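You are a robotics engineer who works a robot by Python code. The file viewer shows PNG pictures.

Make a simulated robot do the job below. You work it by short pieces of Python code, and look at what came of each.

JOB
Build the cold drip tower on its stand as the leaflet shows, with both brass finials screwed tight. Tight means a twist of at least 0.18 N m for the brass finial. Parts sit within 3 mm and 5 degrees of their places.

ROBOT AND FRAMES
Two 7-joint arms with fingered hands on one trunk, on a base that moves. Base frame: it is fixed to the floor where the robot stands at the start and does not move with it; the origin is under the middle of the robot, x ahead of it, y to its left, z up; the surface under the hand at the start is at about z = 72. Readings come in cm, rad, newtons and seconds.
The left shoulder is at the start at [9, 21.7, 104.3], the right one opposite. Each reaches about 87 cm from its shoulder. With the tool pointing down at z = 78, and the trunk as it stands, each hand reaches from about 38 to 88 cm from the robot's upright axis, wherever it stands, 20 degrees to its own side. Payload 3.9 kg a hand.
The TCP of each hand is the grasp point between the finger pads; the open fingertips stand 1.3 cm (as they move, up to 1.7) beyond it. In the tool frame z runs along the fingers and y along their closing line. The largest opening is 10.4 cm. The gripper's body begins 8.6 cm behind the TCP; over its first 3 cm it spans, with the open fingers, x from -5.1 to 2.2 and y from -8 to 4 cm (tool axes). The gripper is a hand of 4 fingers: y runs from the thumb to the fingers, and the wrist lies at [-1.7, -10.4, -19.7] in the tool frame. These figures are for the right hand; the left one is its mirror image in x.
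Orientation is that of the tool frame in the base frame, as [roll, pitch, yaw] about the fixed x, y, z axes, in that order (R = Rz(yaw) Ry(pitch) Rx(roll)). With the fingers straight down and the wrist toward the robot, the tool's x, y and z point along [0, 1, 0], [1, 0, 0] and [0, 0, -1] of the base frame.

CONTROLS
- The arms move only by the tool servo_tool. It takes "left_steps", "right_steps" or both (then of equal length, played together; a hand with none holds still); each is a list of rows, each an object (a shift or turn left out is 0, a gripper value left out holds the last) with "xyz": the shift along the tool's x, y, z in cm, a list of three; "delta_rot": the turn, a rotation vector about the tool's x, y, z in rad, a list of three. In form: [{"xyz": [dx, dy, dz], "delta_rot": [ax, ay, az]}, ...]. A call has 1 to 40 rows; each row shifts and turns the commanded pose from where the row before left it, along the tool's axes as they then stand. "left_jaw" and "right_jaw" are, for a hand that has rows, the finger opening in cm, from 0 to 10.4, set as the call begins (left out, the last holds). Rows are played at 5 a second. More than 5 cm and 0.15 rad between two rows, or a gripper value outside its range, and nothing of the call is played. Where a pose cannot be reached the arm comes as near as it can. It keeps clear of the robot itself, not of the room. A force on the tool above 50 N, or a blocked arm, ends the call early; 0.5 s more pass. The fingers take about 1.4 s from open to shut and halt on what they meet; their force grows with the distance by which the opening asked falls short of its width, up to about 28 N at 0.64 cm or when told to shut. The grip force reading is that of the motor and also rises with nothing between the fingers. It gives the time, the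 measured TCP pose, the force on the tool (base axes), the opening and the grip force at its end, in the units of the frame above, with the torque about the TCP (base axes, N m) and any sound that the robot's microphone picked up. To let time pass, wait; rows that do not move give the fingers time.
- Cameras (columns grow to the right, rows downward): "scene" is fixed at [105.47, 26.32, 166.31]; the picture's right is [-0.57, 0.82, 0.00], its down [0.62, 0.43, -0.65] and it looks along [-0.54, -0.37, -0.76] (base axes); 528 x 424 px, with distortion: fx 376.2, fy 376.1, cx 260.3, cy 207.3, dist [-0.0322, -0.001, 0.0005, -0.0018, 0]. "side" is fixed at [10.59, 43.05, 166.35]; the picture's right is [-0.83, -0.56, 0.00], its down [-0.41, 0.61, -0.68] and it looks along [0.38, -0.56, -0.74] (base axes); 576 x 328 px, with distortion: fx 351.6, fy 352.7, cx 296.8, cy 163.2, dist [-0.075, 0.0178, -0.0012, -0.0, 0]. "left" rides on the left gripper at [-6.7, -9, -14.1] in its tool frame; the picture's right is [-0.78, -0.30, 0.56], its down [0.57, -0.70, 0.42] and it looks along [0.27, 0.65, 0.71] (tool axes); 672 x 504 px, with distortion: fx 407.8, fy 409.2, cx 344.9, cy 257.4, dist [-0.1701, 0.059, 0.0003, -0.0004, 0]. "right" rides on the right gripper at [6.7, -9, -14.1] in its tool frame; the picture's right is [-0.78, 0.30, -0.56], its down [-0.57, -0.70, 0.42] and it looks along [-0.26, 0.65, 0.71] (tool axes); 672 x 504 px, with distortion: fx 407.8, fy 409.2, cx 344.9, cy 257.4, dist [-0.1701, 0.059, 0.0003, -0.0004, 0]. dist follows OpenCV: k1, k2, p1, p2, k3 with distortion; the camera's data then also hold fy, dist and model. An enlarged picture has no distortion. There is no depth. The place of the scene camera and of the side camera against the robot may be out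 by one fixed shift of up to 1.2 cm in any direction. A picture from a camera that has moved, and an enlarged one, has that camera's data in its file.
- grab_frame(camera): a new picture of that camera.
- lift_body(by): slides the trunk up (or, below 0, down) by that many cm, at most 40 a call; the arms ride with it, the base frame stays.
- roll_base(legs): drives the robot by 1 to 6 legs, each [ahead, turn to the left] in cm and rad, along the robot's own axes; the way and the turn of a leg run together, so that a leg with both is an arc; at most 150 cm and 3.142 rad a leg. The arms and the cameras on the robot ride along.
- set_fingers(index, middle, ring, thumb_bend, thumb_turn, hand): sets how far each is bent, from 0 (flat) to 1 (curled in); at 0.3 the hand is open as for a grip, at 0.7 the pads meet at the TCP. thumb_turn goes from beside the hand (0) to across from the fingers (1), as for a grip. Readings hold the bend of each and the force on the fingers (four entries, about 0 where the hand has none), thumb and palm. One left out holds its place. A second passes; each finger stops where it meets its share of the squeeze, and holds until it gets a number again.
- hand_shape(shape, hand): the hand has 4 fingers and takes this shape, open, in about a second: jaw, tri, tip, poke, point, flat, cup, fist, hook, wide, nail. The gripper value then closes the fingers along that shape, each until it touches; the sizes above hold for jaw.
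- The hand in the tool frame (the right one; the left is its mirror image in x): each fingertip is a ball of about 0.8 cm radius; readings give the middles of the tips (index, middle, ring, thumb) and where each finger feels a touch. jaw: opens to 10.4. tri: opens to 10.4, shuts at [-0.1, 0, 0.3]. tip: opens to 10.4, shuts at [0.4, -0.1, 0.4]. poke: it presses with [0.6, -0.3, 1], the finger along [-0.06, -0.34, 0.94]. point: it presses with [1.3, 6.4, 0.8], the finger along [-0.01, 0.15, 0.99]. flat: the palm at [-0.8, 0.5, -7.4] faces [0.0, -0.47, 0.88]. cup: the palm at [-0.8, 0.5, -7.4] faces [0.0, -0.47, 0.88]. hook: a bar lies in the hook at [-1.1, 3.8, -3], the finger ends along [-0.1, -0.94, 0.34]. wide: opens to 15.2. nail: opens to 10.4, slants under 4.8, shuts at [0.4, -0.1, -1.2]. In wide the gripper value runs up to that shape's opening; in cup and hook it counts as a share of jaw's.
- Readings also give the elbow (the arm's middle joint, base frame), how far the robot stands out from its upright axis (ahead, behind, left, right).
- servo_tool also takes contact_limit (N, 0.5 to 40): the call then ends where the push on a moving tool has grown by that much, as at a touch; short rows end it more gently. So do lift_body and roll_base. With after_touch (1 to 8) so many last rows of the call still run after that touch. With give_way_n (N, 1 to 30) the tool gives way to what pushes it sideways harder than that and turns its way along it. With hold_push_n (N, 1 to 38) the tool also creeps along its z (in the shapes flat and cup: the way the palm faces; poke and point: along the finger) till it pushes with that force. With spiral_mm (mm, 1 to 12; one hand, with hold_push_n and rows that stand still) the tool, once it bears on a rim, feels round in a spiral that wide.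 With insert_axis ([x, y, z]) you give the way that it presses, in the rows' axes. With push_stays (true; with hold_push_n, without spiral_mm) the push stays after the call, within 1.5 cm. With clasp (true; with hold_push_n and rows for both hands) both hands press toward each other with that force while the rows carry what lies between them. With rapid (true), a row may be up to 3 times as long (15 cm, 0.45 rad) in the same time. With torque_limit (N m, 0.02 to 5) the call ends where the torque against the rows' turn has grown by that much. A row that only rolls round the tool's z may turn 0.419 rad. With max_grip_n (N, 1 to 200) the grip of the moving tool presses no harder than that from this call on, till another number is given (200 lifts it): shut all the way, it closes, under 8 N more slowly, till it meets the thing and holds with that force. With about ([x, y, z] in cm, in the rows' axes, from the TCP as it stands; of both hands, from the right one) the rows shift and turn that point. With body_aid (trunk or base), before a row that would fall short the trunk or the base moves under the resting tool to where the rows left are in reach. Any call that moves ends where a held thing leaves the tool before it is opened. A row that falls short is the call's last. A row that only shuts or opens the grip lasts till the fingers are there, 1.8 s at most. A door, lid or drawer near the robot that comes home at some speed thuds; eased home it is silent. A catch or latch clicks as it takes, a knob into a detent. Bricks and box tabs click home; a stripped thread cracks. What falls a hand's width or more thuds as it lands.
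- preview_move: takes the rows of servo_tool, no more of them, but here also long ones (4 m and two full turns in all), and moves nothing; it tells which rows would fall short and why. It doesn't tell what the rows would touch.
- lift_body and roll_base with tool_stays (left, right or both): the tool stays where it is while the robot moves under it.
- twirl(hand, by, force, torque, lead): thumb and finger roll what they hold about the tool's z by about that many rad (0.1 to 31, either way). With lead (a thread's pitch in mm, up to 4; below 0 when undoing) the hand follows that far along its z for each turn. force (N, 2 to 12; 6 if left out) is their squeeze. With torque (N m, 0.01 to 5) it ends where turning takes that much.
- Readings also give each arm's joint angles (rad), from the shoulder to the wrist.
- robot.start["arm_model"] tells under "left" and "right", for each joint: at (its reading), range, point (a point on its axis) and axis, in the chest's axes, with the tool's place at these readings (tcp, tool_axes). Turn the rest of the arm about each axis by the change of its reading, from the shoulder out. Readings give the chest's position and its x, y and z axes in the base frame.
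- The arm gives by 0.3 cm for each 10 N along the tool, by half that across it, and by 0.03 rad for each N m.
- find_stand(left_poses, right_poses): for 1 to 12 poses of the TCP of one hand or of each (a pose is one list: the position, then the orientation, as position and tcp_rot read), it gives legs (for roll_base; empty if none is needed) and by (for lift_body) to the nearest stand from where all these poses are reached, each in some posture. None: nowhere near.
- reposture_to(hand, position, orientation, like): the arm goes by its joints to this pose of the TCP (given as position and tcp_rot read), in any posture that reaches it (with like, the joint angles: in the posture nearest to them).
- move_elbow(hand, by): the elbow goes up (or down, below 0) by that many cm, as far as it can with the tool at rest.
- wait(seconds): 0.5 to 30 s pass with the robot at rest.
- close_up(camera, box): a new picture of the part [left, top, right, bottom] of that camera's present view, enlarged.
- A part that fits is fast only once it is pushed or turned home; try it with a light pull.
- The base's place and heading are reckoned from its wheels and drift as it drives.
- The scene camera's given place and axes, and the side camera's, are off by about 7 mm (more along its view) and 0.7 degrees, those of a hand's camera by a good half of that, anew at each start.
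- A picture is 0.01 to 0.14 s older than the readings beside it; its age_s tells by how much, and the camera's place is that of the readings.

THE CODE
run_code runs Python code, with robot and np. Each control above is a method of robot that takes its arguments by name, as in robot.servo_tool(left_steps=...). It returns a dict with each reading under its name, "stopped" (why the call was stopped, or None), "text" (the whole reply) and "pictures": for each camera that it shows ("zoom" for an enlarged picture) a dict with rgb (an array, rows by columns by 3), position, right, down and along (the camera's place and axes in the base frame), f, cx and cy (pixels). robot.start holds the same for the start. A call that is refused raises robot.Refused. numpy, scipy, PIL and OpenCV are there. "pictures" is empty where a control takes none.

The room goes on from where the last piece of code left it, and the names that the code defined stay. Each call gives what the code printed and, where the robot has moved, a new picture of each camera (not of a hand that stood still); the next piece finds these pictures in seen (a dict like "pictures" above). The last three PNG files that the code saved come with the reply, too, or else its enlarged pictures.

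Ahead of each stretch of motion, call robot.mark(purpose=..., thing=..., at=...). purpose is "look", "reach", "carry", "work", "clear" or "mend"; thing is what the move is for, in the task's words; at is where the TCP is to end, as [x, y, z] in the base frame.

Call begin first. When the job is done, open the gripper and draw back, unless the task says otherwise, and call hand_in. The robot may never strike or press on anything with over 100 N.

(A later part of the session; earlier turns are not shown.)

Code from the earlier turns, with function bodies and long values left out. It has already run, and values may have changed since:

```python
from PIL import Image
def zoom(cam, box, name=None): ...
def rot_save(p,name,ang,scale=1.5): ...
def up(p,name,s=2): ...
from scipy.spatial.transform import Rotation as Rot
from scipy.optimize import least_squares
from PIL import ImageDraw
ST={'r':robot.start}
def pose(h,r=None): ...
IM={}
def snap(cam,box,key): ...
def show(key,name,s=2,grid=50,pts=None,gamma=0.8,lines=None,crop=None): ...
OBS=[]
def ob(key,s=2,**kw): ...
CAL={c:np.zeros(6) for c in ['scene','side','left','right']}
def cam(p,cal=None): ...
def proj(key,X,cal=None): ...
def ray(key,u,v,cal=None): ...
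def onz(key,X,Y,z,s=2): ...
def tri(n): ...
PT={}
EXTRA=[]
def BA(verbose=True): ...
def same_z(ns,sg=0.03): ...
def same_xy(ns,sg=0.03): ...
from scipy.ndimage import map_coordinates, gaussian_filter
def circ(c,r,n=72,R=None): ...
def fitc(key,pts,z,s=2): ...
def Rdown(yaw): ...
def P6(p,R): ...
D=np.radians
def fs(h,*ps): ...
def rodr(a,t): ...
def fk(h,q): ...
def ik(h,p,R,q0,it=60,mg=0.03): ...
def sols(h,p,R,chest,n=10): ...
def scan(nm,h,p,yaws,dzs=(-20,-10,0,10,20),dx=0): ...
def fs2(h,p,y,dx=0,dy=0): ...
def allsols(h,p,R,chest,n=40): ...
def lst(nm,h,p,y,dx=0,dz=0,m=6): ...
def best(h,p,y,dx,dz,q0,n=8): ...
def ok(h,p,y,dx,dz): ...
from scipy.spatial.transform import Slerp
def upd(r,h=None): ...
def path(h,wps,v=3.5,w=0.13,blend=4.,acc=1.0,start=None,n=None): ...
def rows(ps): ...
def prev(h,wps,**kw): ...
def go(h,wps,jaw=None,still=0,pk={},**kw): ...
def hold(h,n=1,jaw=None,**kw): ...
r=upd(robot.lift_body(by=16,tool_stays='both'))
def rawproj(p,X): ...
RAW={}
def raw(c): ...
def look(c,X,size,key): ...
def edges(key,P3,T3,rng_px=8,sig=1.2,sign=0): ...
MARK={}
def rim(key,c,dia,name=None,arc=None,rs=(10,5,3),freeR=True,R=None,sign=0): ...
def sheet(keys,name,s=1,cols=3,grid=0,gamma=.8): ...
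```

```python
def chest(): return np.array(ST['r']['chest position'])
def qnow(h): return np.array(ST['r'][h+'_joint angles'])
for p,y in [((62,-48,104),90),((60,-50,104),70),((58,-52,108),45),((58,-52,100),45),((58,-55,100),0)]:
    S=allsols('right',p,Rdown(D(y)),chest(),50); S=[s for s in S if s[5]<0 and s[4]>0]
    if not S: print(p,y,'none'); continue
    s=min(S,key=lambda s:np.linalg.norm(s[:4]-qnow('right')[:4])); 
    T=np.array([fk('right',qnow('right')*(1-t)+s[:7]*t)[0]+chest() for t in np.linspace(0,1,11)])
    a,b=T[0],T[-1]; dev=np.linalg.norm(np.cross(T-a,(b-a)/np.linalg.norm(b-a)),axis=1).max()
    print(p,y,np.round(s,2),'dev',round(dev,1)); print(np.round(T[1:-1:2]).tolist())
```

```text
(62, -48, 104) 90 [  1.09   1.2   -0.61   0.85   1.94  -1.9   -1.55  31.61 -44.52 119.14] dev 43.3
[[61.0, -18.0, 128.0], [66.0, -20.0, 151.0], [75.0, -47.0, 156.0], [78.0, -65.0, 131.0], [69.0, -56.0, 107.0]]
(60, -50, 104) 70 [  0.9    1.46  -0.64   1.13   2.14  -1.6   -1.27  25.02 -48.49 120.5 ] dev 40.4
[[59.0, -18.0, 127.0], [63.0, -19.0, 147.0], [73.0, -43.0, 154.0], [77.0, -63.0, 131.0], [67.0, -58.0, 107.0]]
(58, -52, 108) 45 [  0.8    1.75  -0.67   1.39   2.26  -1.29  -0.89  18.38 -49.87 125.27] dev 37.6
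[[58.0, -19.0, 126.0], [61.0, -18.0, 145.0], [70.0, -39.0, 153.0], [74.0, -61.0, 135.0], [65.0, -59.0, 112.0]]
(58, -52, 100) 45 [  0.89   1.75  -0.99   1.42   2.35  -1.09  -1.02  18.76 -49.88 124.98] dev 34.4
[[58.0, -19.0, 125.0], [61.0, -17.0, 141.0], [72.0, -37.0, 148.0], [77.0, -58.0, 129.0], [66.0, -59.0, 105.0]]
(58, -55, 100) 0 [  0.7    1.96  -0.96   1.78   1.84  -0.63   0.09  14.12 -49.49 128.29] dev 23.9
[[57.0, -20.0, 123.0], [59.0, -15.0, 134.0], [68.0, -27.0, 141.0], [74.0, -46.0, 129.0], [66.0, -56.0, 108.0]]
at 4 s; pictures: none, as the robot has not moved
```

```python
def go2(wl,wr,jl=None,jr=None,pk={},**kw):
    n=max(len(path('left',wl,**pk)),len(path('right',wr,**pk)))-1
    a=dict(left_steps=rows(path('left',wl,n=n,**pk)),right_steps=rows(path('right',wr,n=n,**pk)))
    if jl is not None:a['left_jaw']=jl
    if jr is not None:a['right_jaw']=jr
    return upd(robot.servo_tool(**a,**kw))
wl=[((64.0,18.7,96),Rdown(0))]; wr=[((58,-46,116),Rdown(D(-3))),((57,-56,98),Rdown(D(-8)))]
prev('left',wl); prev('right',wr)
robot.mark(purpose='reach',thing='carafe',at=[64.0,18.7,83.0])
r=upd(robot.hand_shape(shape='tri',hand='left'),'left'); print(r['left_fingertips'],r['left_bend'])
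r=go2(wl,wr,jl=8.0); print(r['left_fingertips'],r['left_bend'])
```

```text
11 rows: every row is in reach
left fingertips at the last pose, as now bent (base frame): [[69.8, 17.5, 95.8], [69.9, 19.8, 95.7], [69.9, 22.2, 96.1], [57.9, 18.7, 96.0]]
15 rows: right hand would fall short: row 8, 9, 10, 11, 13 (row 8: joint 7 at its end (1 is at the shoulder); short by 1.9 cm and 0.035 rad; another posture of the arm reaches the last pose; with body_aid the robot looks for a place from which the rows are in reach)
right fingertips at the last pose, as now bent (base frame): [[62.9, -55.6, 97.8], [62.6, -57.9, 97.7], [62.3, -60.2, 98.1], [50.9, -55.1, 98.0]]
left t 5.4 p [62.92, 16.4, 120.76] rpy [3.141, -0.001, 1.573] F [0.6, -0.6, 0.4] T [-0.02, -0.03, 0.01] open 10.37 gf 0.0 ff [0.0, 0.0, 0.0, 0.0, 0.0, 0.1] q [1.19, 0.98, -0.51, 1.97, 1.1, -1.83, 0.96] chest [4.52, 0.07, 118.19]
[[-1.18, 5.87, 0.28], [1.12, 6.02, 0.43], [3.01, -0.77, -5.01], [0.06, -6.05, 0.08]] [0.3, 0.3, 0.93, 0.3, 0.98]
left t 8.1 p [63.37, 17.7, 107.42] rpy [3.141, -0.001, 1.573] F [0.1, 0.0, -0.4] T [0.02, 0.04, -0.05] open 7.85 gf 0.1 ff [0.1, 0.0, 0.0, 0.0, 0.0, 0.1] q [0.89, 1.07, -0.62, 2.11, 0.93, -1.57, 1.01] chest [4.33, -0.03, 118.29]
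right t 8.1 p [57.85, -44.12, 115.94] rpy [-3.137, -0.014, 1.502] F [0.0, 0.1, -1.0] T [0.02, 0.03, -0.01] open 10.37 gf 0.1 ff [0.0, 0.0, 0.0, 0.0, 0.0, 0.1] q [0.29, 1.61, 0.18, 1.55, -1.61, 1.39, -3.0] chest [4.33, -0.03, 118.29]
extra {'right hand out of reach, approached as far as the arm can': 'row 8 (row 8: joint 7 at its end (1 is at the shoulder); short by 2.9 cm and 0.017 rad)', "left joints allow a turn about the tool's z of": [3.665, -2.618], "right joints allow a turn about the tool's z of": [1.222, 0.0]}
[[-1.03, 4.78, 0.41], [1.16, 4.78, 0.44], [2.95, -0.6, -5.38], [0.02, -4.94, 0.17]] [0.39, 0.39, 0.95, 0.41, 0.98]
at 8 s; pictures: scene, right, left, side
```

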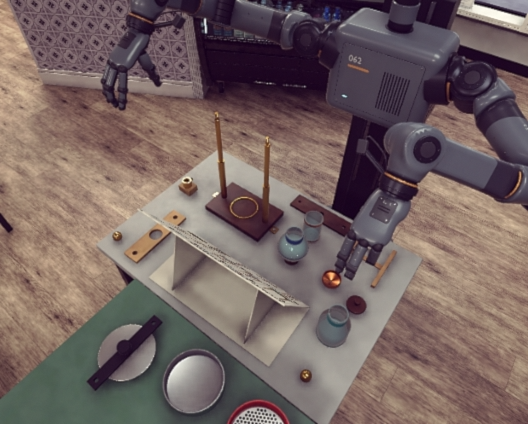

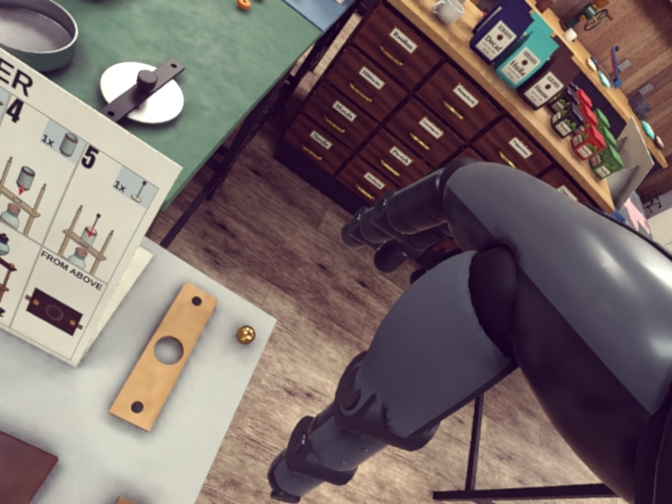

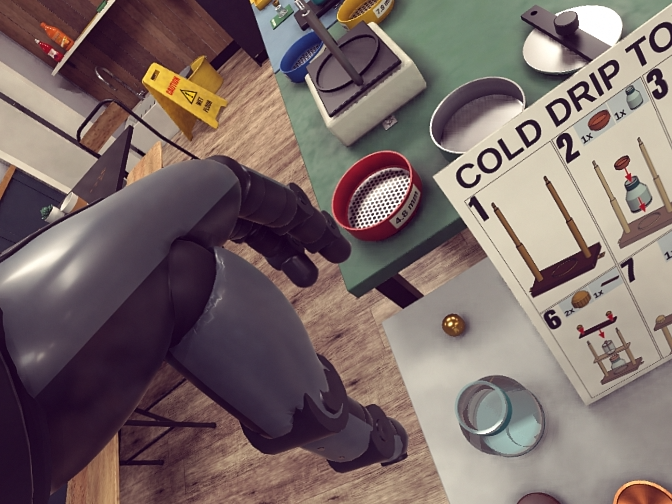

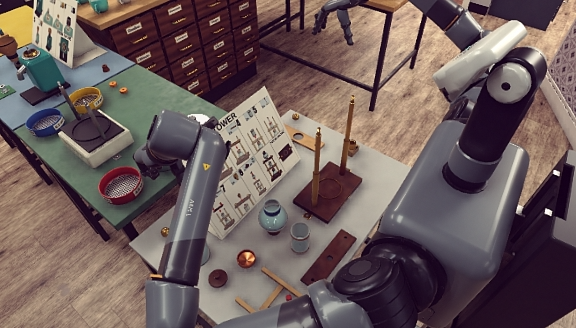

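```python
for n,dia in [('shC',4.05),('shN',1.55),('shF',1.55)]:
    look('right',PT[n],7,'r2_'+n); rim('r2_'+n,PT[n],dia,n,rs=(25,10,4))
look('left',PT['caTop'],10,'l2_car'); rim('l2_car',PT['caTop'],4.8,'caTop',rs=(25,8,4))
look('left',PT['finL'],5,'l2_fin'); look('left',PT['lfIL'],5,'l2_lf'); look('right',PT['finR'],5,'r2_fin'); look('right',PT['lfIR'],5,'r2_lf')
ob('l1_fin',s=1,finL=(1027-700,755-510)); ob('l1_lf',s=1,lfIL=(1725-1400,762-510))
for k in ['s_car','l0_car']: rim(k,PT['caTop'],4.8,'caTop',rs=(5,3,2))
for k in ['s_shelf','r0_shelf']:
    for n,dia in [('shC',4.05),('shN',1.55),('shF',1.55)]: rim(k,PT[n],dia,n,rs=(5,3))
sheet(['l2_car','l2_fin','l2_lf','r2_fin','r2_lf','s_car'],'a.png',s=.8)
for p,y in [((58,-55,100),0),((58,-55,100),25),((60,-53,102),45)]:
    S=allsols('right',p,Rdown(D(y)),chest(),50); S=[s for s in S if s[5]<0 and s[4]>0]
    s=min(S,key=lambda s:np.linalg.norm(s[:4]-qnow('right')[:4])); 
    T=np.array([fk('right',qnow('right')*(1-t)+s[:7]*t)[0]+chest() for t in np.linspace(0,1,11)])
    a,b=T[0],T[-1]; dev=np.linalg.norm(np.cross(T-a,(b-a)/np.linalg.norm(b-a)),axis=1).max()
    print(p,y,np.round(s,2),'dev',round(dev,1)); print(np.round(T[1:-1:2]).tolist())
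```

```text
r2_shC shC [ 67.712 -40.268  73.315] dia 4.073 inl 0.96
r2_shN shN [ 59.258 -40.113  73.319] dia 1.543 inl 1.00
r2_shF shF [ 76.166 -40.426  73.319] dia 1.544 inl 1.00
l2_car caTop [63.839 18.758 83.572] dia 4.561 inl 0.51
s_car caTop [63.767 18.648 83.572] dia 4.788 inl 0.88
l0_car caTop [63.784 18.591 83.572] dia 4.717 inl 0.87
s_shelf shC [ 67.791 -40.138  73.315] dia 4.067 inl 1.00
s_shelf shN [ 59.344 -40.006  73.319] dia 1.532 inl 1.00
s_shelf shF [ 76.244 -40.272  73.319] dia 1.528 inl 1.00
r0_shelf shC [ 67.79  -40.119  73.315] dia 4.048 inl 1.00
r0_shelf shN [ 59.347 -39.988  73.319] dia 1.519 inl 1.00
r0_shelf shF [ 76.247 -40.253  73.319] dia 1.512 inl 1.00
(58, -55, 100) 0 [ -0.11   1.5    0.18   1.73   1.43  -1.02   0.13  12.84 -51.28 116.42] dev 24.1
[[60.0, -37.0, 120.0], [63.0, -33.0, 135.0], [67.0, -47.0, 142.0], [68.0, -61.0, 129.0], [63.0, -61.0, 108.0]]
(58, -55, 100) 25 [  0.12   1.61  -0.06   1.51   1.92  -1.05  -0.54  15.39 -51.11 119.63] dev 29.1
[[60.0, -37.0, 121.0], [64.0, -35.0, 138.0], [68.0, -51.0, 144.0], [69.0, -67.0, 129.0], [63.0, -63.0, 106.0]]
(60, -53, 102) 45 [  0.46   1.19   0.12   1.32   1.58  -1.6   -0.83  22.9  -48.25 111.03] dev 36.6
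[[62.0, -37.0, 123.0], [64.0, -39.0, 144.0], [65.0, -61.0, 149.0], [66.0, -74.0, 129.0], [64.0, -63.0, 106.0]]
at 8 s; pictures: a.png
```

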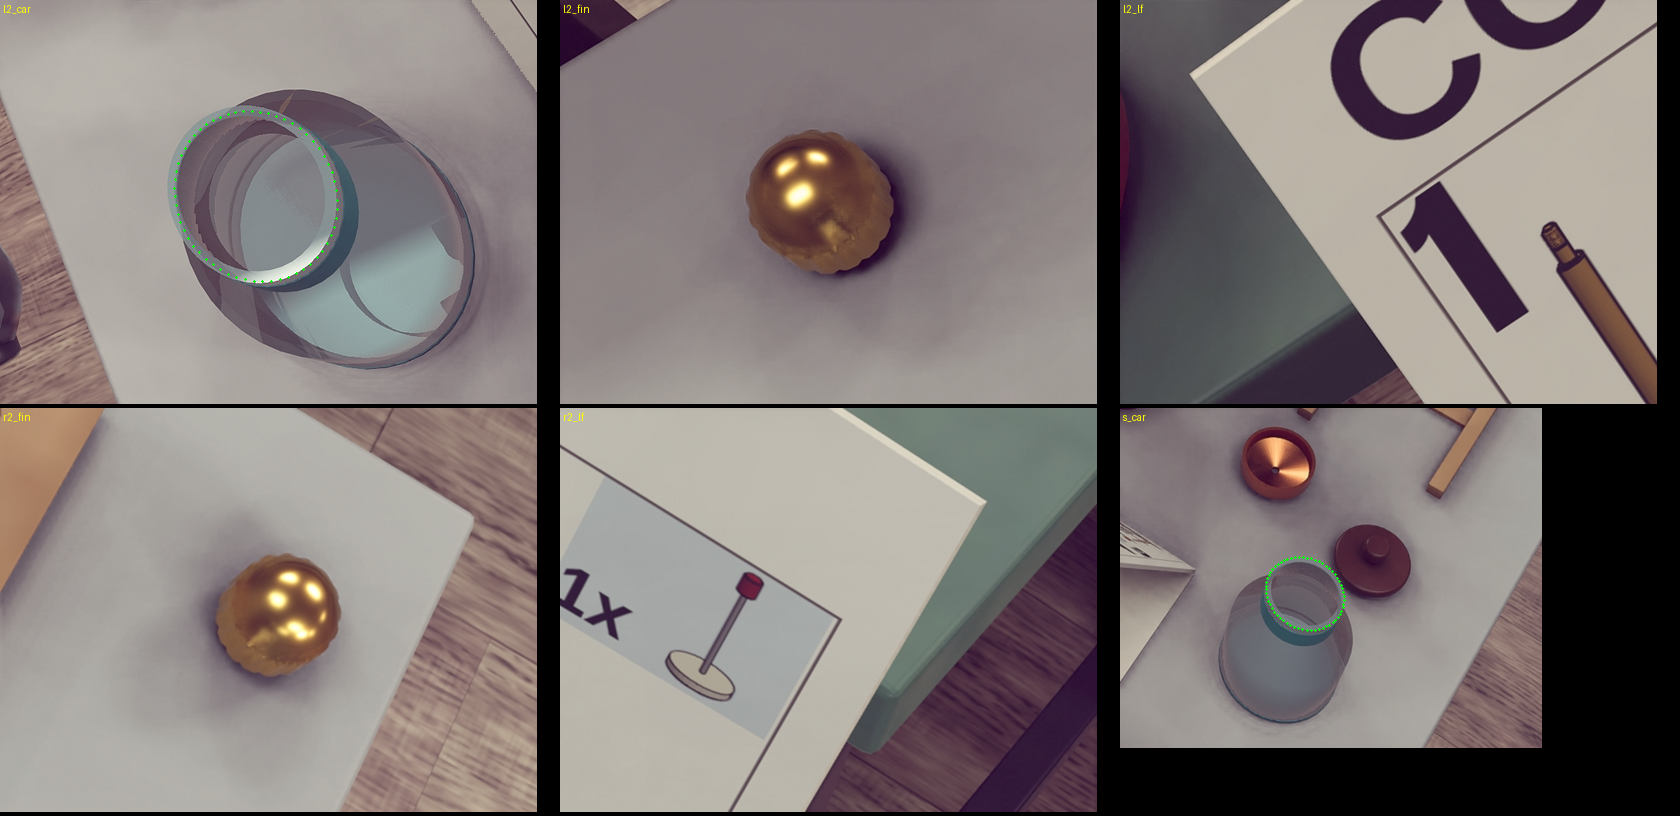

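```python
ob('l2_car',s=.8,caTop=(255,195.5)); ob('l2_fin',s=.8,finL=(820-560,201.5)); ob('l2_lf',s=.8,lfIL=(1377-1120,216))
ob('r2_fin',s=.8,finR=(278.5,615-408)); ob('r2_lf',s=.8,lfIR=(841-560,619-408))
VW={}
def vid(p): return (p['cam'],)+tuple(np.round(p['position'],2))
def cam(p,cal=None,vw=None):
    cal=cal or CAL; vw=VW if vw is None else vw
    A=np.array([p['right'],p['down'],p['along']]).T
    U,_,Vt=np.linalg.svd(A); A=U@Vt
    c=cal[p['cam']]+vw.get(vid(p),0)
    return np.array(p['position'])+A@c[:3], A@Rot.from_rotvec(c[3:]).as_matrix()
PRE={vid(IM['r0_shelf']),vid(IM['l0_car'])}
def BA(verbose=False):
    names=sorted({o[1] for o in OBS})
    names=[n for n in names if len({vid(IM[o[0]]) for o in OBS if o[1]==n})>1]
    obs=[o for o in OBS if o[1] in names]; cams=list(CAL)
    views=sorted({vid(IM[o[0]]) for o in obs}); nv=len(views); rep={vid(IM[o[0]]):IM[o[0]] for o in obs}
    z={c:np.zeros(6) for c in cams}
    C0=np.array([cam(rep[v],z,{})[0] for v in views]); A0=np.array([cam(rep[v],z,{})[1] for v in views]); ci=np.array([cams.index(v[0]) for v in views])
    vi=np.array([views.index(vid(IM[o[0]])) for o in obs]); ni=np.array([names.index(o[1]) for o in obs])
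    F=np.array([IM[o[0]]['f'] for o in obs]); UV=np.array([[o[2]-IM[o[0]]['cx'],o[3]-IM[o[0]]['cy']] for o in obs])
    sv=np.array([[1e-3]*3+[1e-5]*3 if v[0] in('scene','side') else ([.15]*3+[.0025]*3 if v in PRE else [.04]*3+[.0015]*3) for v in views])
    sc=np.array([[.8]*3+[.009]*3 if c in('scene','side') else [.25]*3+[.005]*3 for c in cams])
    x0=np.r_[(np.array([CAL[c] for c in cams])/sc).ravel(),(np.array([VW.get(v,np.zeros(6)) for v in views])/sv).ravel(),np.concatenate([PT[n] if n in PT else tri(n) for n in names])]
    def un(x): return x[:24].reshape(4,6)*sc,x[24:24+6*nv].reshape(nv,6)*sv,x[24+6*nv:].reshape(-1,3)
    def res(x):
        c,w,P=un(x); c=c[ci]+w; C=C0+np.einsum('vij,vj->vi',A0,c[:,:3]); A=A0@Rot.from_rotvec(c[:,3:]).as_matrix()
        q=np.einsum('oi,oij->oj',P[ni]-C[vi],A[vi]); sg=np.hypot(0.6,0.015*F/q[:,2])
        r=((F[:,None]*q[:,:2]/q[:,2:]-UV)/sg[:,None]).ravel(); Pd=dict(zip(names,P))
        return np.concatenate([r,x[:24+6*nv]]+[np.asarray(f(Pd),float) for f in EXTRA])
    S=least_squares(res,x0,loss='soft_l1',f_scale=2.,x_scale='jac',max_nfev=30)
    c,w,P=un(S.x); CAL.update(dict(zip(cams,c))); VW.update(dict(zip(views,w))); PT.update(dict(zip(names,P)))
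    r=res(S.x)[:2*len(obs)].reshape(-1,2)
    print('rms %.2f'%np.sqrt((r**2).mean()),[(o[0],o[1],np.round(e,1).tolist()) for o,e in zip(obs,r) if np.hypot(*e)>3])
    for k in cams: print(k,CAL[k][:3],np.degrees(CAL[k][3:]))
    return S
def pp(*ns):
    for n in ns: print(n,PT[n])
BA(); pp('caTop','studL','studR','footL','shC','fuTop')
robot.mark(purpose='reach',thing='shelf',at=[66.0,-40.2,73.5])
try:
    r=upd(robot.reposture_to(hand='right',position=[59,-54,100],orientation=P6([0,0,0],Rdown(D(25)))[3:],like=[0.3,1.6,-0.2,1.5,1.92,-1.05,-0.54]),'right')
except robot.Refused as e: print('REFUSED',e)
```

```text
rms 0.65 [('l1_car', 'caTop', [4.1, 2.2])]
scene [-1.413  0.187 -0.271] [ 0.213  0.133 -0.563]
side [-0.562 -0.481 -0.162] [ 0.138 -0.207 -0.236]
left [ 0.121  0.156 -0.073] [-0.323 -0.018 -0.097]
right [-0.044 -0.071 -0.024] [-0.098  0.033  0.208]
caTop [63.844 18.749 83.434]
studL [ 44.574 -15.302 107.227]
studR [ 43.849 -32.237 107.211]
footL [ 44.579 -15.307  74.155]
shC [ 67.772 -40.176  73.081]
fuTop [50.686 11.561 74.257]
right t 13.1 p [59.06, -54.0, 100.01] rpy [3.141, 0.002, 2.01] F [0.4, -0.4, -0.3] T [0.04, 0.0, -0.02] open 10.37 gf 0.1 ff [0.1, 0.0, 0.1, 0.1, 0.1, 0.0] q [0.19, 1.63, -0.15, 1.52, 1.94, -1.03, -0.52] chest [4.48, 0.02, 118.05]
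at 13 s; pictures: scene, right, side
```

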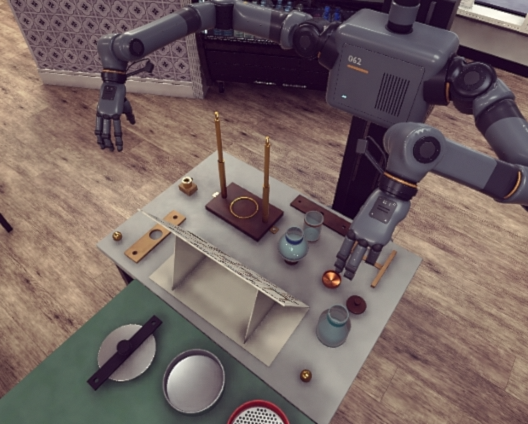

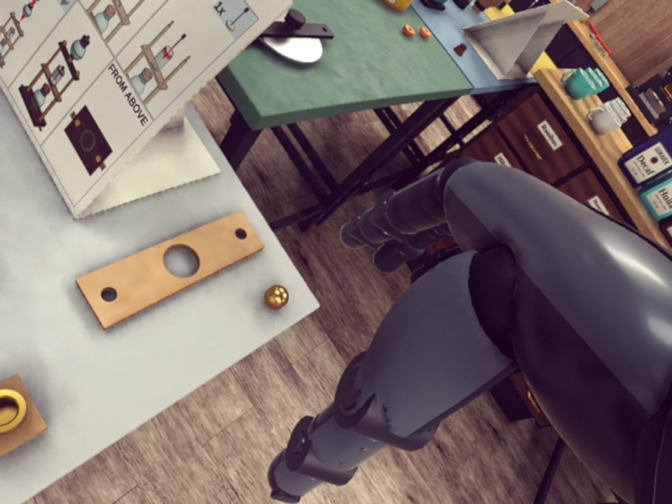

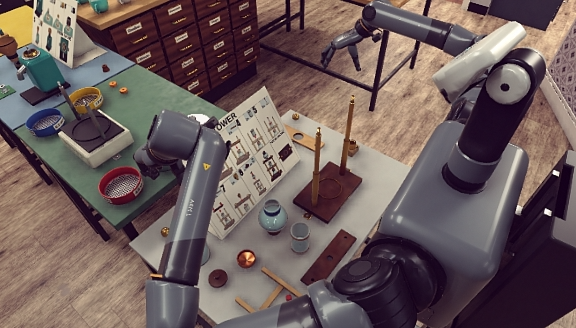

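```python
for n,dia in [('shC',4.05),('shN',1.55),('shF',1.55)]:
    look('right',PT[n],7,'r3_'+n); rim('r3_'+n,PT[n],dia,n,rs=(25,10,4))
look('right',PT['finR'],5,'r3_fin'); look('right',PT['vaTop'],8,'r3_va'); look('right',PT['lfBR'],6,'r3_lf')
look('side',PT['fuTop'],9,'d_fu'); look('side',PT['lidTop'],9,'d_lid'); look('scene',PT['fuTop'],9,'s_fu')
OBS[:]=[o for o in OBS if o[0]!='l1_car']
sheet(['r3_fin','r3_va','r3_lf','d_fu','d_lid','s_fu'],'a.png',s=.85)
```

```text
r3_shC shC [ 67.518 -40.215  73.081] dia 4.081 inl 0.88
r3_shN shN [ 59.059 -40.092  73.082] dia 1.551 inl 0.99
r3_shF shF [ 75.985 -40.339  73.085] dia 1.547 inl 1.00
at 13 s; pictures: a.png
```

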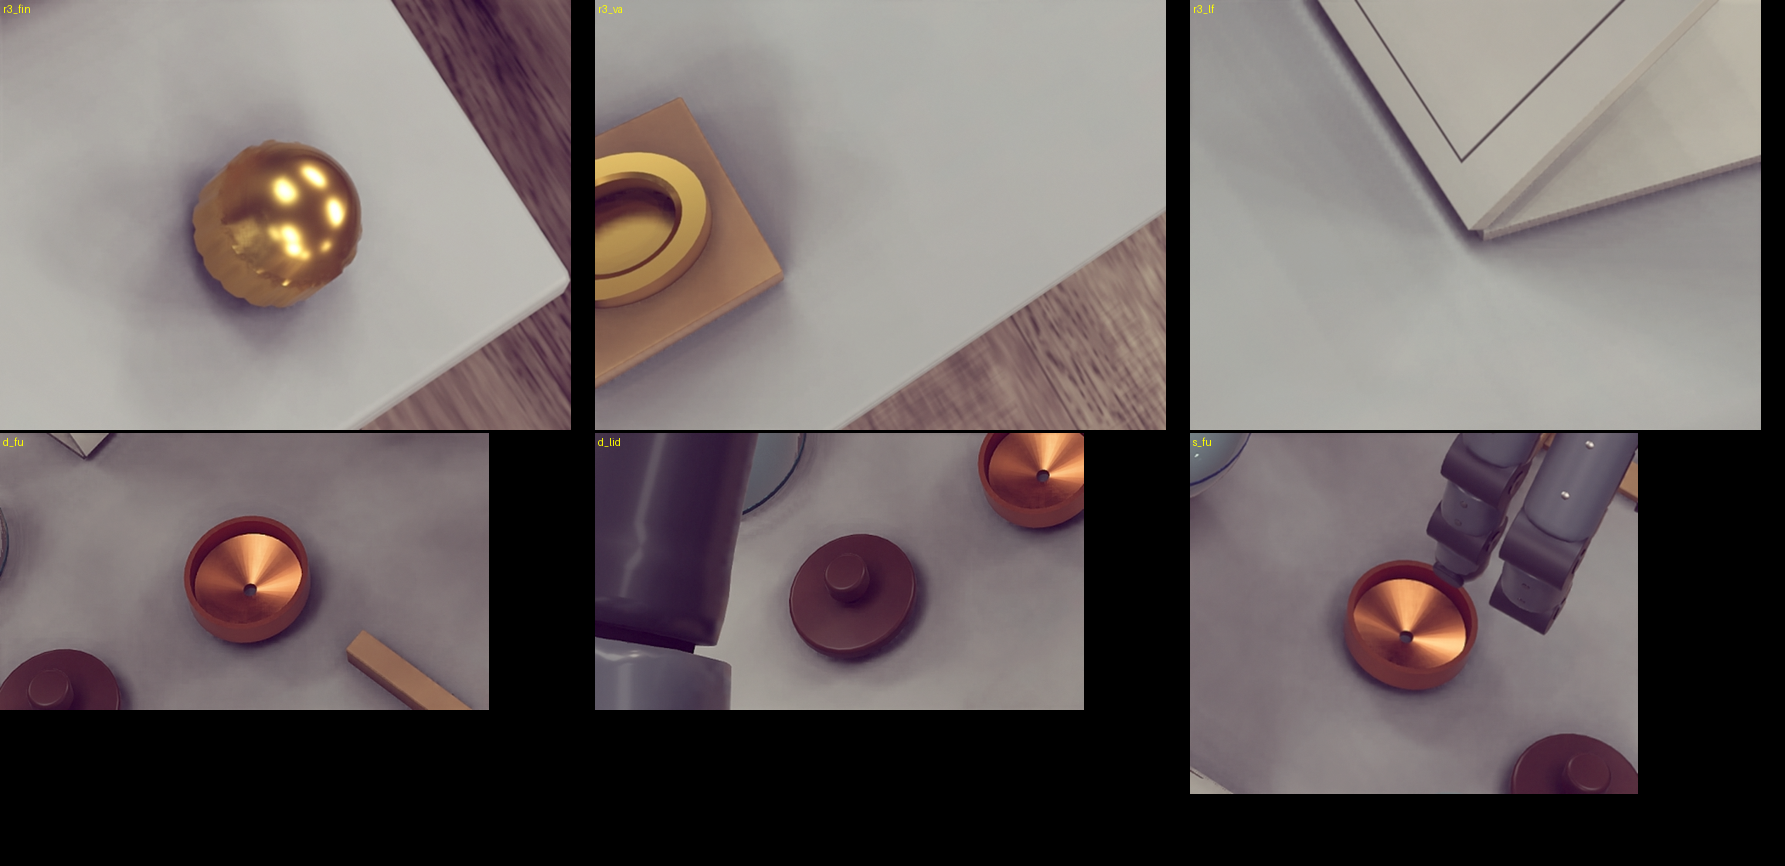

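```python
ob('d_fu',s=.85,fuTop=(246,572-433),fuHole=(250,590-433),lfBL=(86,458-433)); ob('d_lid',s=.85,lidTop=(846.5-595,571-433))
ob('r3_fin',s=.85,finR=(278,223))
BA(); pp('caTop','fuTop','fuHole','lidTop','shC','studL','studR','footL','lfBL')
def mv(h,wps,jaw=None,still=0,pk={},**kw):
    rw=rows(path(h,wps,**pk)); t=robot.preview_move(**{h+'_steps':rw})['text']
    if not t.startswith('every row is in reach'): raise RuntimeError(t)
    return go(h,wps,jaw=jaw,still=still,pk=pk,**kw)
c=PT['caTop']
robot.mark(purpose='reach',thing='carafe',at=[float(c[0]),float(c[1]),float(c[2]-.8)])
r=mv('left',[(c+[0,0,6],Rdown(0)),(c+[0,0,-.8],None)],jaw=8.0)
look('left',c,12,'l3_car'); look('scene',c-[0,0,4],16,'s3_car'); look('left',PT['finL'],5,'l3_fin')
MARK['l3_car']=[proj('l3_car',circ(c,2.4))]
sheet(['l3_car','s3_car'],'a.png',s=1.25)
```

```text
rms 0.56 []
scene [-1.583  0.074 -0.394] [ 0.179  0.18  -0.498]
side [-0.548 -0.561 -0.299] [ 0.102 -0.131 -0.153]
left [ 0.189  0.215 -0.099] [-0.163  0.019 -0.032]
right [ 0.074  0.044 -0.009] [-0.211  0.107  0.242]
caTop [63.809 18.664 83.288]
fuTop [50.637 11.515 74.067]
fuHole [50.708 11.54  72.346]
lidTop [53.571 20.624 75.241]
shC [ 67.699 -40.454  72.913]
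studL [ 44.483 -15.452 107.196]
studR [ 43.727 -32.43  107.177]
footL [ 44.488 -15.459  74.014]
lfBL [61.33  10.635 72.059]
left t 15.8 p [64.18, 18.5, 82.73] rpy [3.123, -0.001, 1.57] F [-0.6, -0.2, 6.5] T [0.03, -0.17, -0.05] open 7.94 gf 0.3 ff [0.0, 0.0, 0.1, 0.0, 0.0, 0.0] q [0.54, 0.94, -0.9, 1.9, 0.41, -1.11, 1.09] chest [4.69, 0.05, 118.23]
extra {"left joints allow a turn about the tool's z of": [3.665, -1.396]}
at 16 s; pictures: scene, left, side, a.png
```

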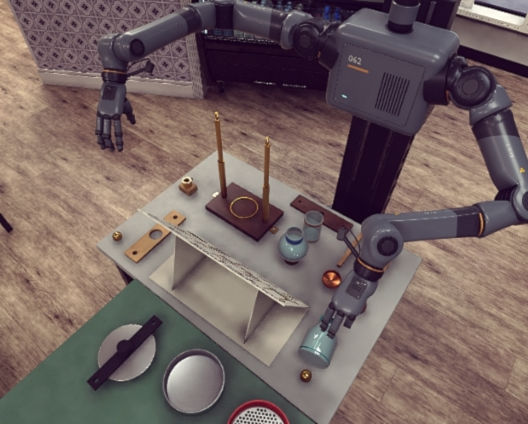

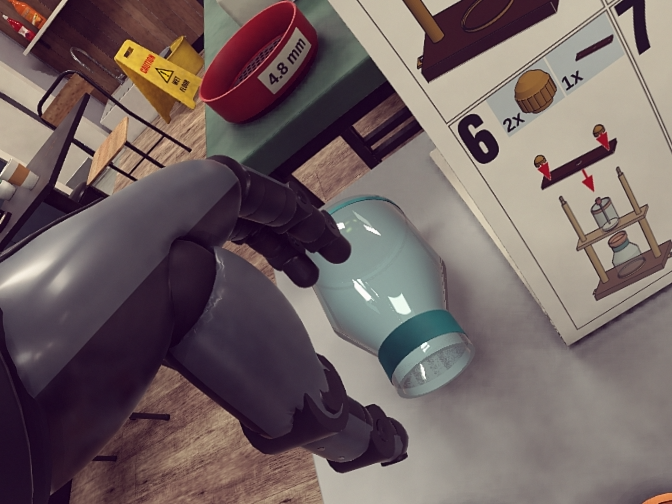

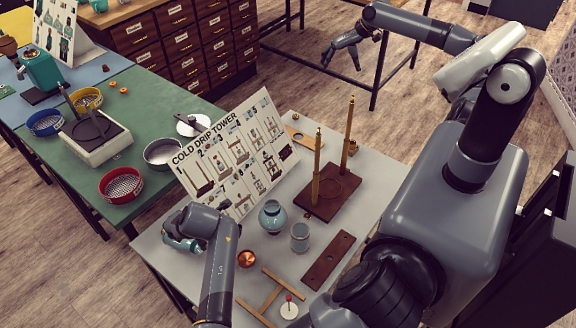

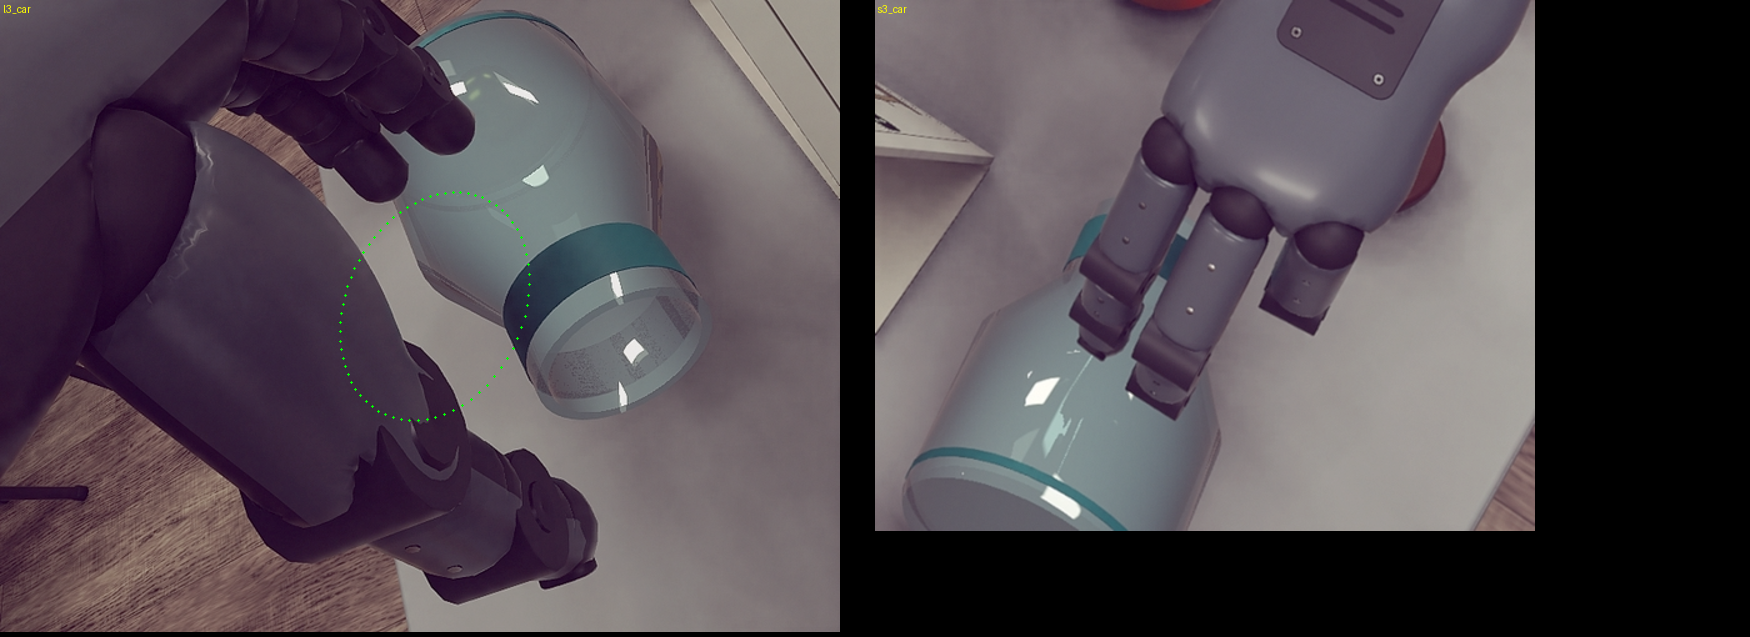

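```python
print(r['text'])
RAW.clear()
look('scene',np.array([68,18.5,77]),22,'s4_car'); look('side',np.array([66,18.5,77]),22,'d4_car'); snap('left',[290,170,510,420],'l4_car')
show('s4_car','a.png',s=2); show('d4_car','b.png',s=2); show('l4_car','c.png',s=2)
```

```text
time_s: 15.8
left_position: [64.18, 18.5, 82.73]
left_tcp_rot: [3.123, -0.001, 1.57]
left_ft_force: [-0.6, -0.2, 6.5]
left_torque: [0.03, -0.17, -0.05]
left_opening: 7.94
left_grasp_force: 0.3
left_shape: tri
left_bend: [0.39, 0.37, 0.95, 0.41, 0.98]
left_finger forces: [0.0, 0.0, 0.1, 0.0, 0.0, 0.0]
left_fingertips: [[-1.06, 4.84, 0.49], [1.13, 4.99, 0.38], [2.95, -0.6, -5.38], [0.02, -4.94, 0.17]]
left_joint angles: [0.538, 0.935, -0.901, 1.901, 0.408, -1.112, 1.093]
left_elbow: [26.42, 43.07, 103.81]
right_position: [59.2, -54.0, 99.83]
right_tcp_rot: [-3.141, 0.0, 2.01]
right_ft_force: [0.6, 0.5, 0.3]
right_torque: [-0.01, 0.03, 0.02]
right_opening: 10.37
right_grasp_force: 0.1
right_shape: jaw
right_bend: [0.3, 0.3, 0.3, 0.3, 0.98]
right_finger forces: [0.1, 0.0, 0.0, 0.1, 0.0, 0.0]
right_fingertips: [[1.14, 5.84, 0.26], [-1.16, 5.99, 0.39], [-3.51, 6.02, 0.0], [-0.03, -6.04, 0.09]]
right_joint angles: [0.187, 1.634, -0.154, 1.522, 1.941, -1.023, -0.524]
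right_elbow: [15.94, -50.83, 120.18]
left joints allow a turn about the tool's z of: [3.665, -1.396]
trunk travel left (down, up): [-63.5, 30.5]
robot x, y, heading: [4.51, 0.15, 0.003]
stands out: [67.2, 23.5, 50.4, 64.6]
chest position: [4.69, 0.05, 118.23]
chest axes: [[1.0, 0.0012, -0.0016], [-0.0012, 1.0, -0.0001], [0.0016, 0.0001, 1.0]]
at 16 s; pictures: a.png, b.png, c.png
```

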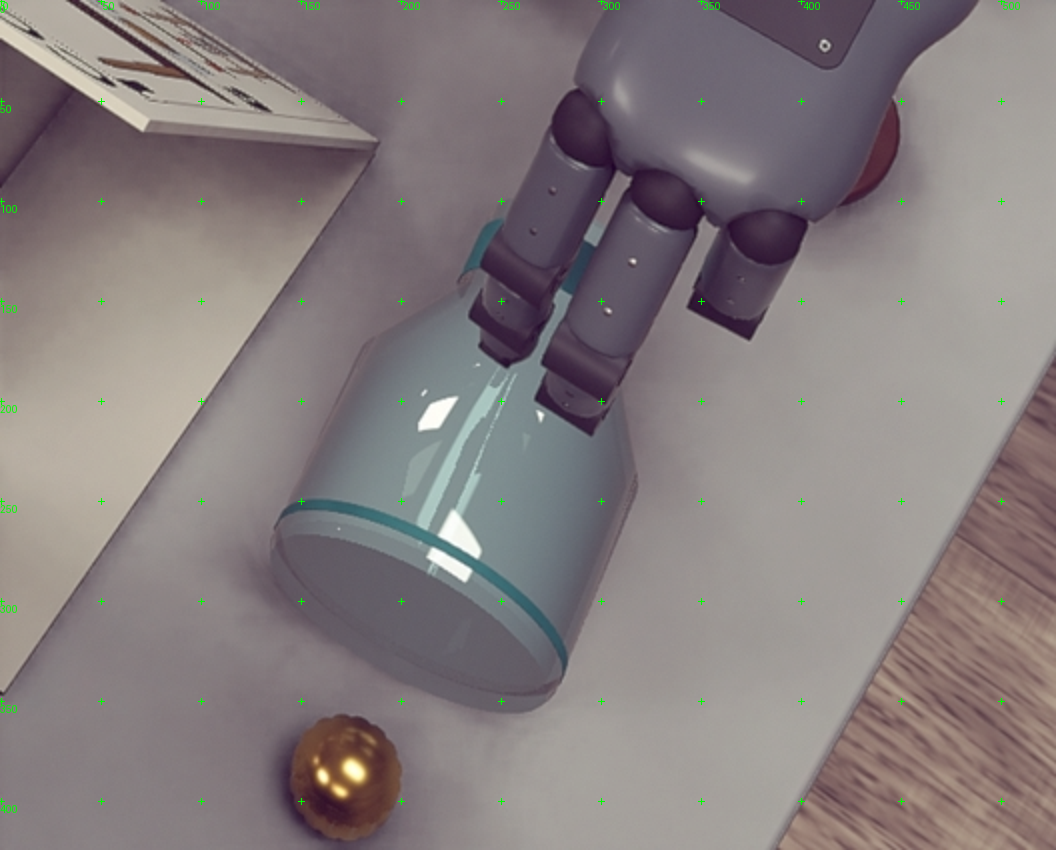

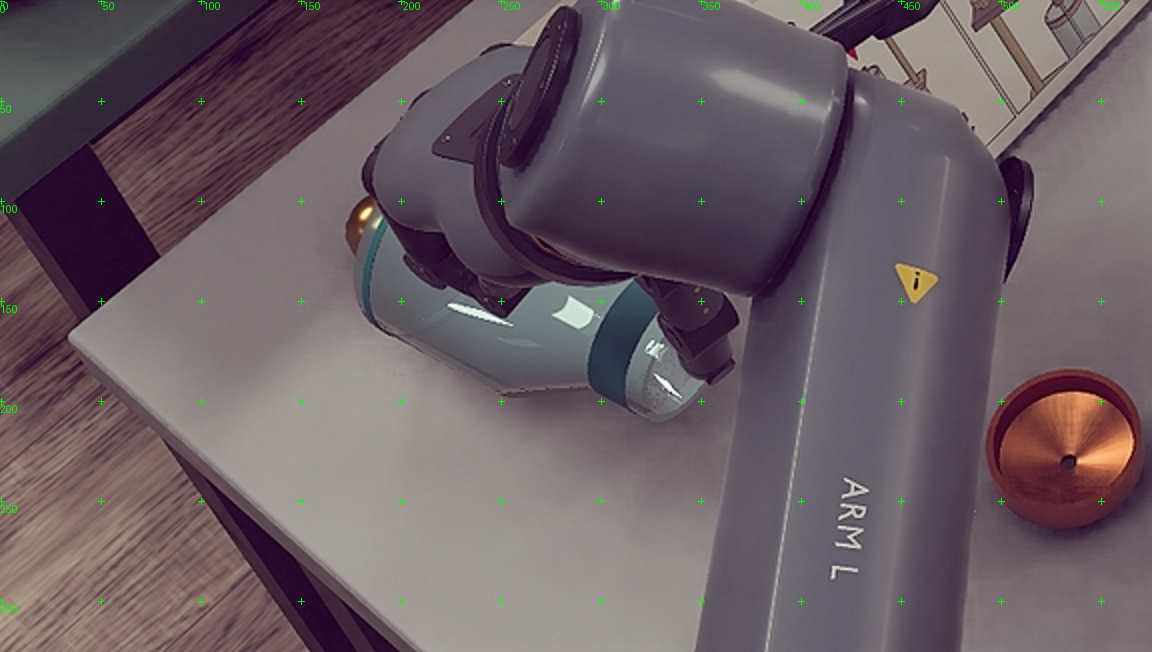

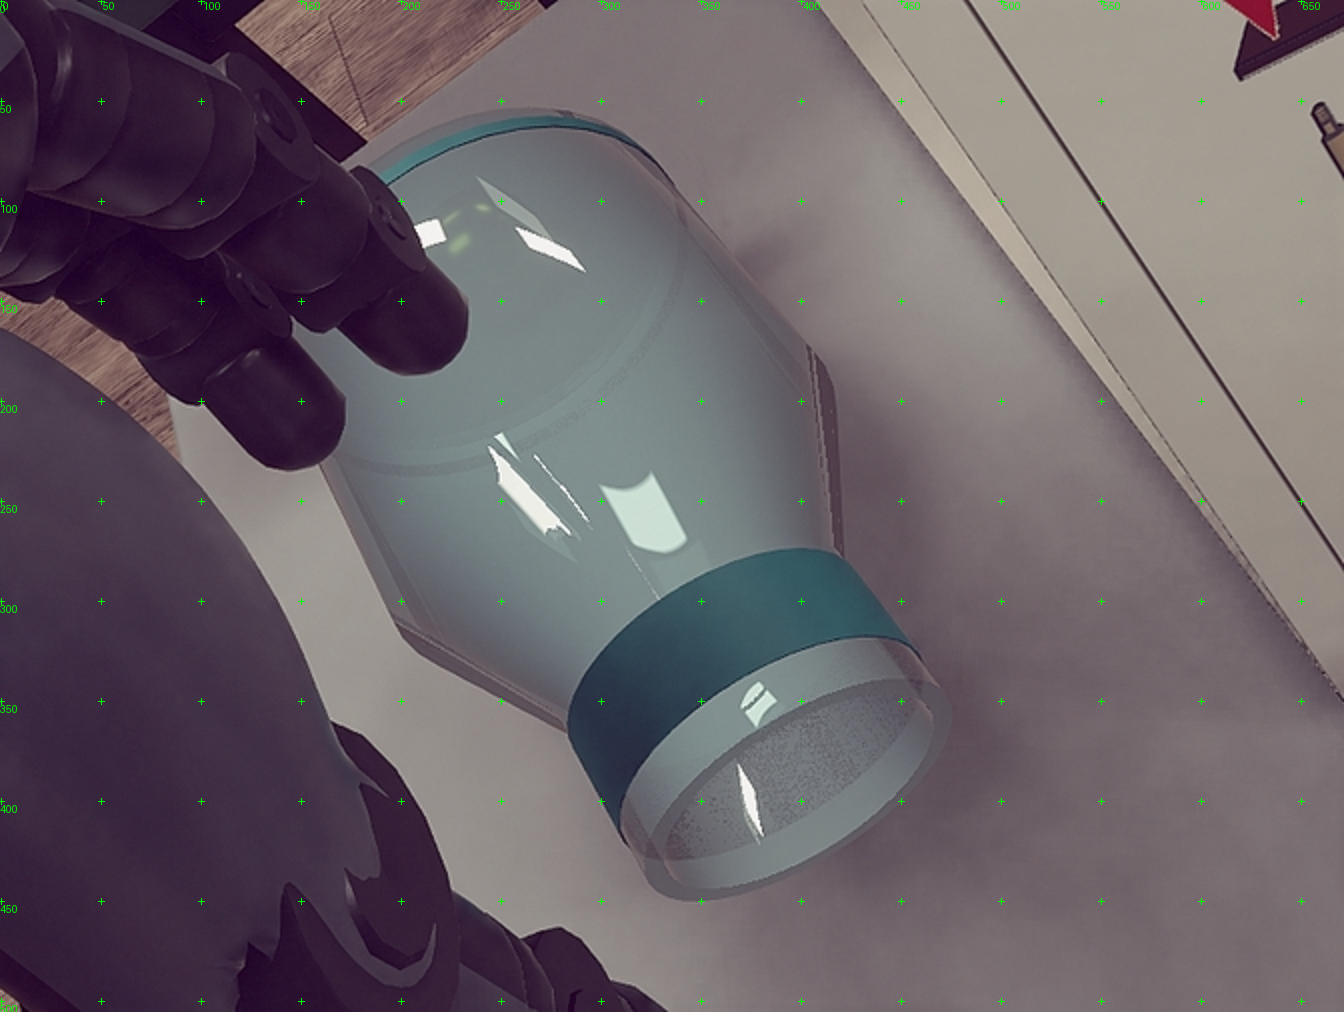

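```python
def axR(a):
    a=a/np.linalg.norm(a); x=np.cross([0,1,0],a); x/=np.linalg.norm(x); return np.c_[x,np.cross(a,x),a]
def cdist(key,c,r,R,pts,s=2):
    C=proj(key,circ(c,r,720,R)); Q=np.array(pts,float)/s-.5
    out=[]
    for q in Q:
        i=np.argmin(((C-q)**2).sum(1)); t=C[(i+1)%720]-C[i-1]; t/=np.linalg.norm(t); d=q-C[i]; out.append(d[0]*t[1]-d[1]*t[0])
    return np.array(out)
def model(x):
    top=x[:3]; a=np.array([-np.sin(x[3])*np.cos(x[4]),-np.sin(x[3])*np.sin(x[4]),np.cos(x[3])]); return top,a,axR(a)
def rs_(x):
    top,a,R=model(x)
    return np.r_[cdist('l4_car',top,2.4,R,[(951,718),(900,803),(800,872),(695,902),(646,875),(895,679),(930,688),(750,730)]),
      cdist('l4_car',top-a*x[5],2.42,R,[(620,830),(650,762),(750,677),(860,636),(918,653)]),
      cdist('l4_car',top-a*x[6],2.42,R,[(568,720),(600,650),(700,575),(800,548),(840,556)]),
      cdist('l4_car',top-a*x[7],4.02,R,[(390,182),(460,143),(550,126),(620,138)]),
      cdist('s4_car',top-a*x[7],4.02,R,[(283,512),(330,499),(420,521),(500,572),(560,637)]),
      cdist('s4_car',top-a*x[8],3.9,R,[(272,560),(330,640),(420,696),(510,713),(555,695)])*.3,
      cdist('d4_car',top,2.4,R,[(660,421),(690,408),(640,415)])*.5,
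      cdist('d4_car',top-a*x[6],2.42,R,[(588,365),(598,325),(625,290)])]
S=least_squares(rs_,[61,17,79,1.1,.1,.5,2.,10.4,11.2]); print(S.x,np.degrees(S.x[3:5]),np.round(S.fun,1))
top,a,R=model(S.x); H=S.x[8]
B=circ(top-a*H,4,360,R); print('base lowest',B[B[:,2].argmin()],'base centre',top-a*H)
p,Rt=pose('left')
for nm,t in zip(['idx','mid','ring','thumb'],ST['r']['left_fingertips']):
    w=p+Rt@np.array(t); d=w-top; h=-d@a; print(nm,w,'below top',round(h,2),'radial',round(np.linalg.norm(d+h*a),2))
```

```text
[62.724 17.046 75.985  1.581  0.119  0.672  2.332 10.534 11.451] [90.582  6.839] [ 0.3 -1.  -0.6  0.2  0.6  0.3  2.7 -2.8  0.2  1.  -0.  -1.1 -0.6  1.2 -0.5  0.2  0.4 -0.7  0.6 -0.5 -0.5 -1.6 -1.9 -0.6  1.8  0.2  0.  -1.   0.1  0.7 -0.
  1.2 -0.7 -1.2 -2.1 -0.9 -1.2  1. ]
base lowest [74.133 18.409 72.102] base centre [74.092 18.409 76.102]
idx [69.027 17.437 82.329] below top 6.37 radial 6.29
mid [69.177 19.626 82.444] below top 6.78 radial 6.64
ring [63.482 21.445 88.101] below top 1.4 radial 12.84
thumb [59.244 18.524 82.468] below top -3.21 radial 6.78
at 16 s; pictures: none, as the robot has not moved
```

```python
CAR=(top.copy(),a.copy())
r=upd(robot.wait(seconds=0.5),'left'); print(r['text'])
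```

```text
left t 16.7 p [63.89, 18.58, 82.5] rpy [3.141, 0.002, 1.571] F [0.1, 0.0, 0.5] T [-0.01, -0.02, 0.03] open 7.82 gf 0.0 ff [0.0, 0.0, 0.0, 0.0, 0.0, 0.0] q [0.54, 0.94, -0.9, 1.9, 0.43, -1.12, 1.08] chest [4.35, 0.07, 118.23]
extra {'left_mean force': [-0.27, -0.19, 0.07], 'right_mean force': [0.03, -0.22, 0.59]}
time_s: 16.7
left_position: [63.89, 18.58, 82.5]
left_tcp_rot: [3.141, 0.002, 1.571]
left_ft_force: [0.1, 0.0, 0.5]
left_mean force: [-0.27, -0.19, 0.07]
left_torque: [-0.01, -0.02, 0.03]
left_opening: 7.82
left_grasp_force: 0.0
left_shape: tri
left_bend: [0.4, 0.39, 0.95, 0.41, 0.98]
left_finger forces: [0.0, 0.0, 0.0, 0.0, 0.0, 0.0]
left_fingertips: [[-1.11, 4.68, 0.38], [1.08, 4.79, 0.4], [2.95, -0.6, -5.38], [0.02, -4.94, 0.17]]
left_joint angles: [0.541, 0.935, -0.902, 1.895, 0.431, -1.121, 1.084]
left_elbow: [26.78, 42.87, 103.92]
right_position: [59.02, -54.09, 99.92]
right_tcp_rot: [3.141, 0.002, 2.01]
right_ft_force: [0.1, -0.4, 0.0]
right_mean force: [0.03, -0.22, 0.59]
right_torque: [0.02, 0.0, 0.03]
right_opening: 10.37
right_grasp_force: 0.0
right_shape: jaw
right_bend: [0.3, 0.3, 0.3, 0.3, 0.98]
right_finger forces: [0.0, 0.1, 0.1, 0.0, 0.0, 0.0]
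right_fingertips: [[1.14, 5.84, 0.26], [-1.16, 5.99, 0.39], [-3.51, 6.02, 0.0], [-0.03, -6.04, 0.09]]
right_joint angles: [0.187, 1.634, -0.154, 1.52, 1.941, -1.023, -0.524]
right_elbow: [15.94, -50.83, 120.18]
trunk travel left (down, up): [-63.5, 30.5]
robot x, y, heading: [4.51, 0.15, 0.003]
stands out: [66.8, 23.5, 50.3, 64.6]
chest position: [4.35, 0.07, 118.23]
chest axes: [[1.0, 0.0012, 0.0001], [-0.0012, 1.0, 0.0001], [-0.0001, -0.0001, 1.0]]
at 17 s; pictures: scene, side
```

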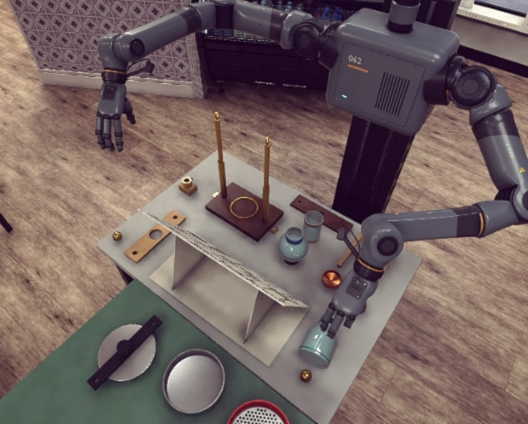

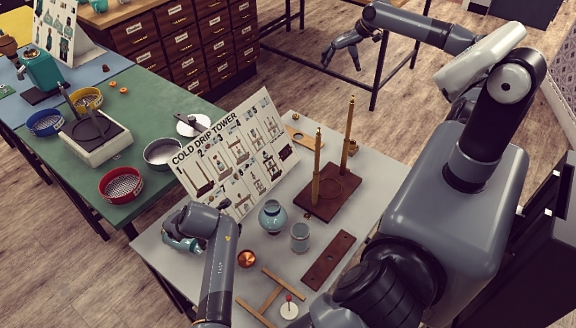

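```python
p,Rt=pose('left'); cl=p+Rt@[-6.7,-9,-14.1]
look('scene',cl,22,'s5_cam'); pr,Rr=pose('right'); look('scene',pr+Rr@[3,-6,-10],30,'s5_r'); look('scene',PT['finL'],6,'s5_fin'); look('side',pr+Rr@[3,-6,-10],30,'d5_r')
MARK['s5_cam']=[proj('s5_cam',cl+np.array([[0,0,0],[0,0,-1],[0,0,-2],[0,0,-3],[0,1,0],[0,2,0]]))]
MARK['s5_r']=[proj('s5_r',pr+np.array([[6.7,-9,-14.1]]+ST['r']['right_fingertips'])@Rr.T)]
MARK['d5_r']=[proj('d5_r',pr+np.array([[6.7,-9,-14.1]]+ST['r']['right_fingertips'])@Rr.T)]
MARK['s5_fin']=[proj('s5_fin',circ(PT['finL'],1.43))]
snap('left',[290,170,510,420],'l5_car'); print(np.abs(IM['l5_car']['rgb'].astype(int)-IM['l4_car']['rgb']).mean())
top,a=CAR; R=axR(a); MARK['l5_car']=[proj('l5_car',circ(top,2.4,72,R)),proj('l5_car',circ(top-a*2.33,2.42,72,R)),proj('l5_car',circ(top-a*10.53,4.02,72,R))]
sheet(['s5_cam','s5_r','s5_fin','d5_r','l5_car'],'a.png',s=.85)
```

```text
13.140137790953009
at 17 s; pictures: a.png
```

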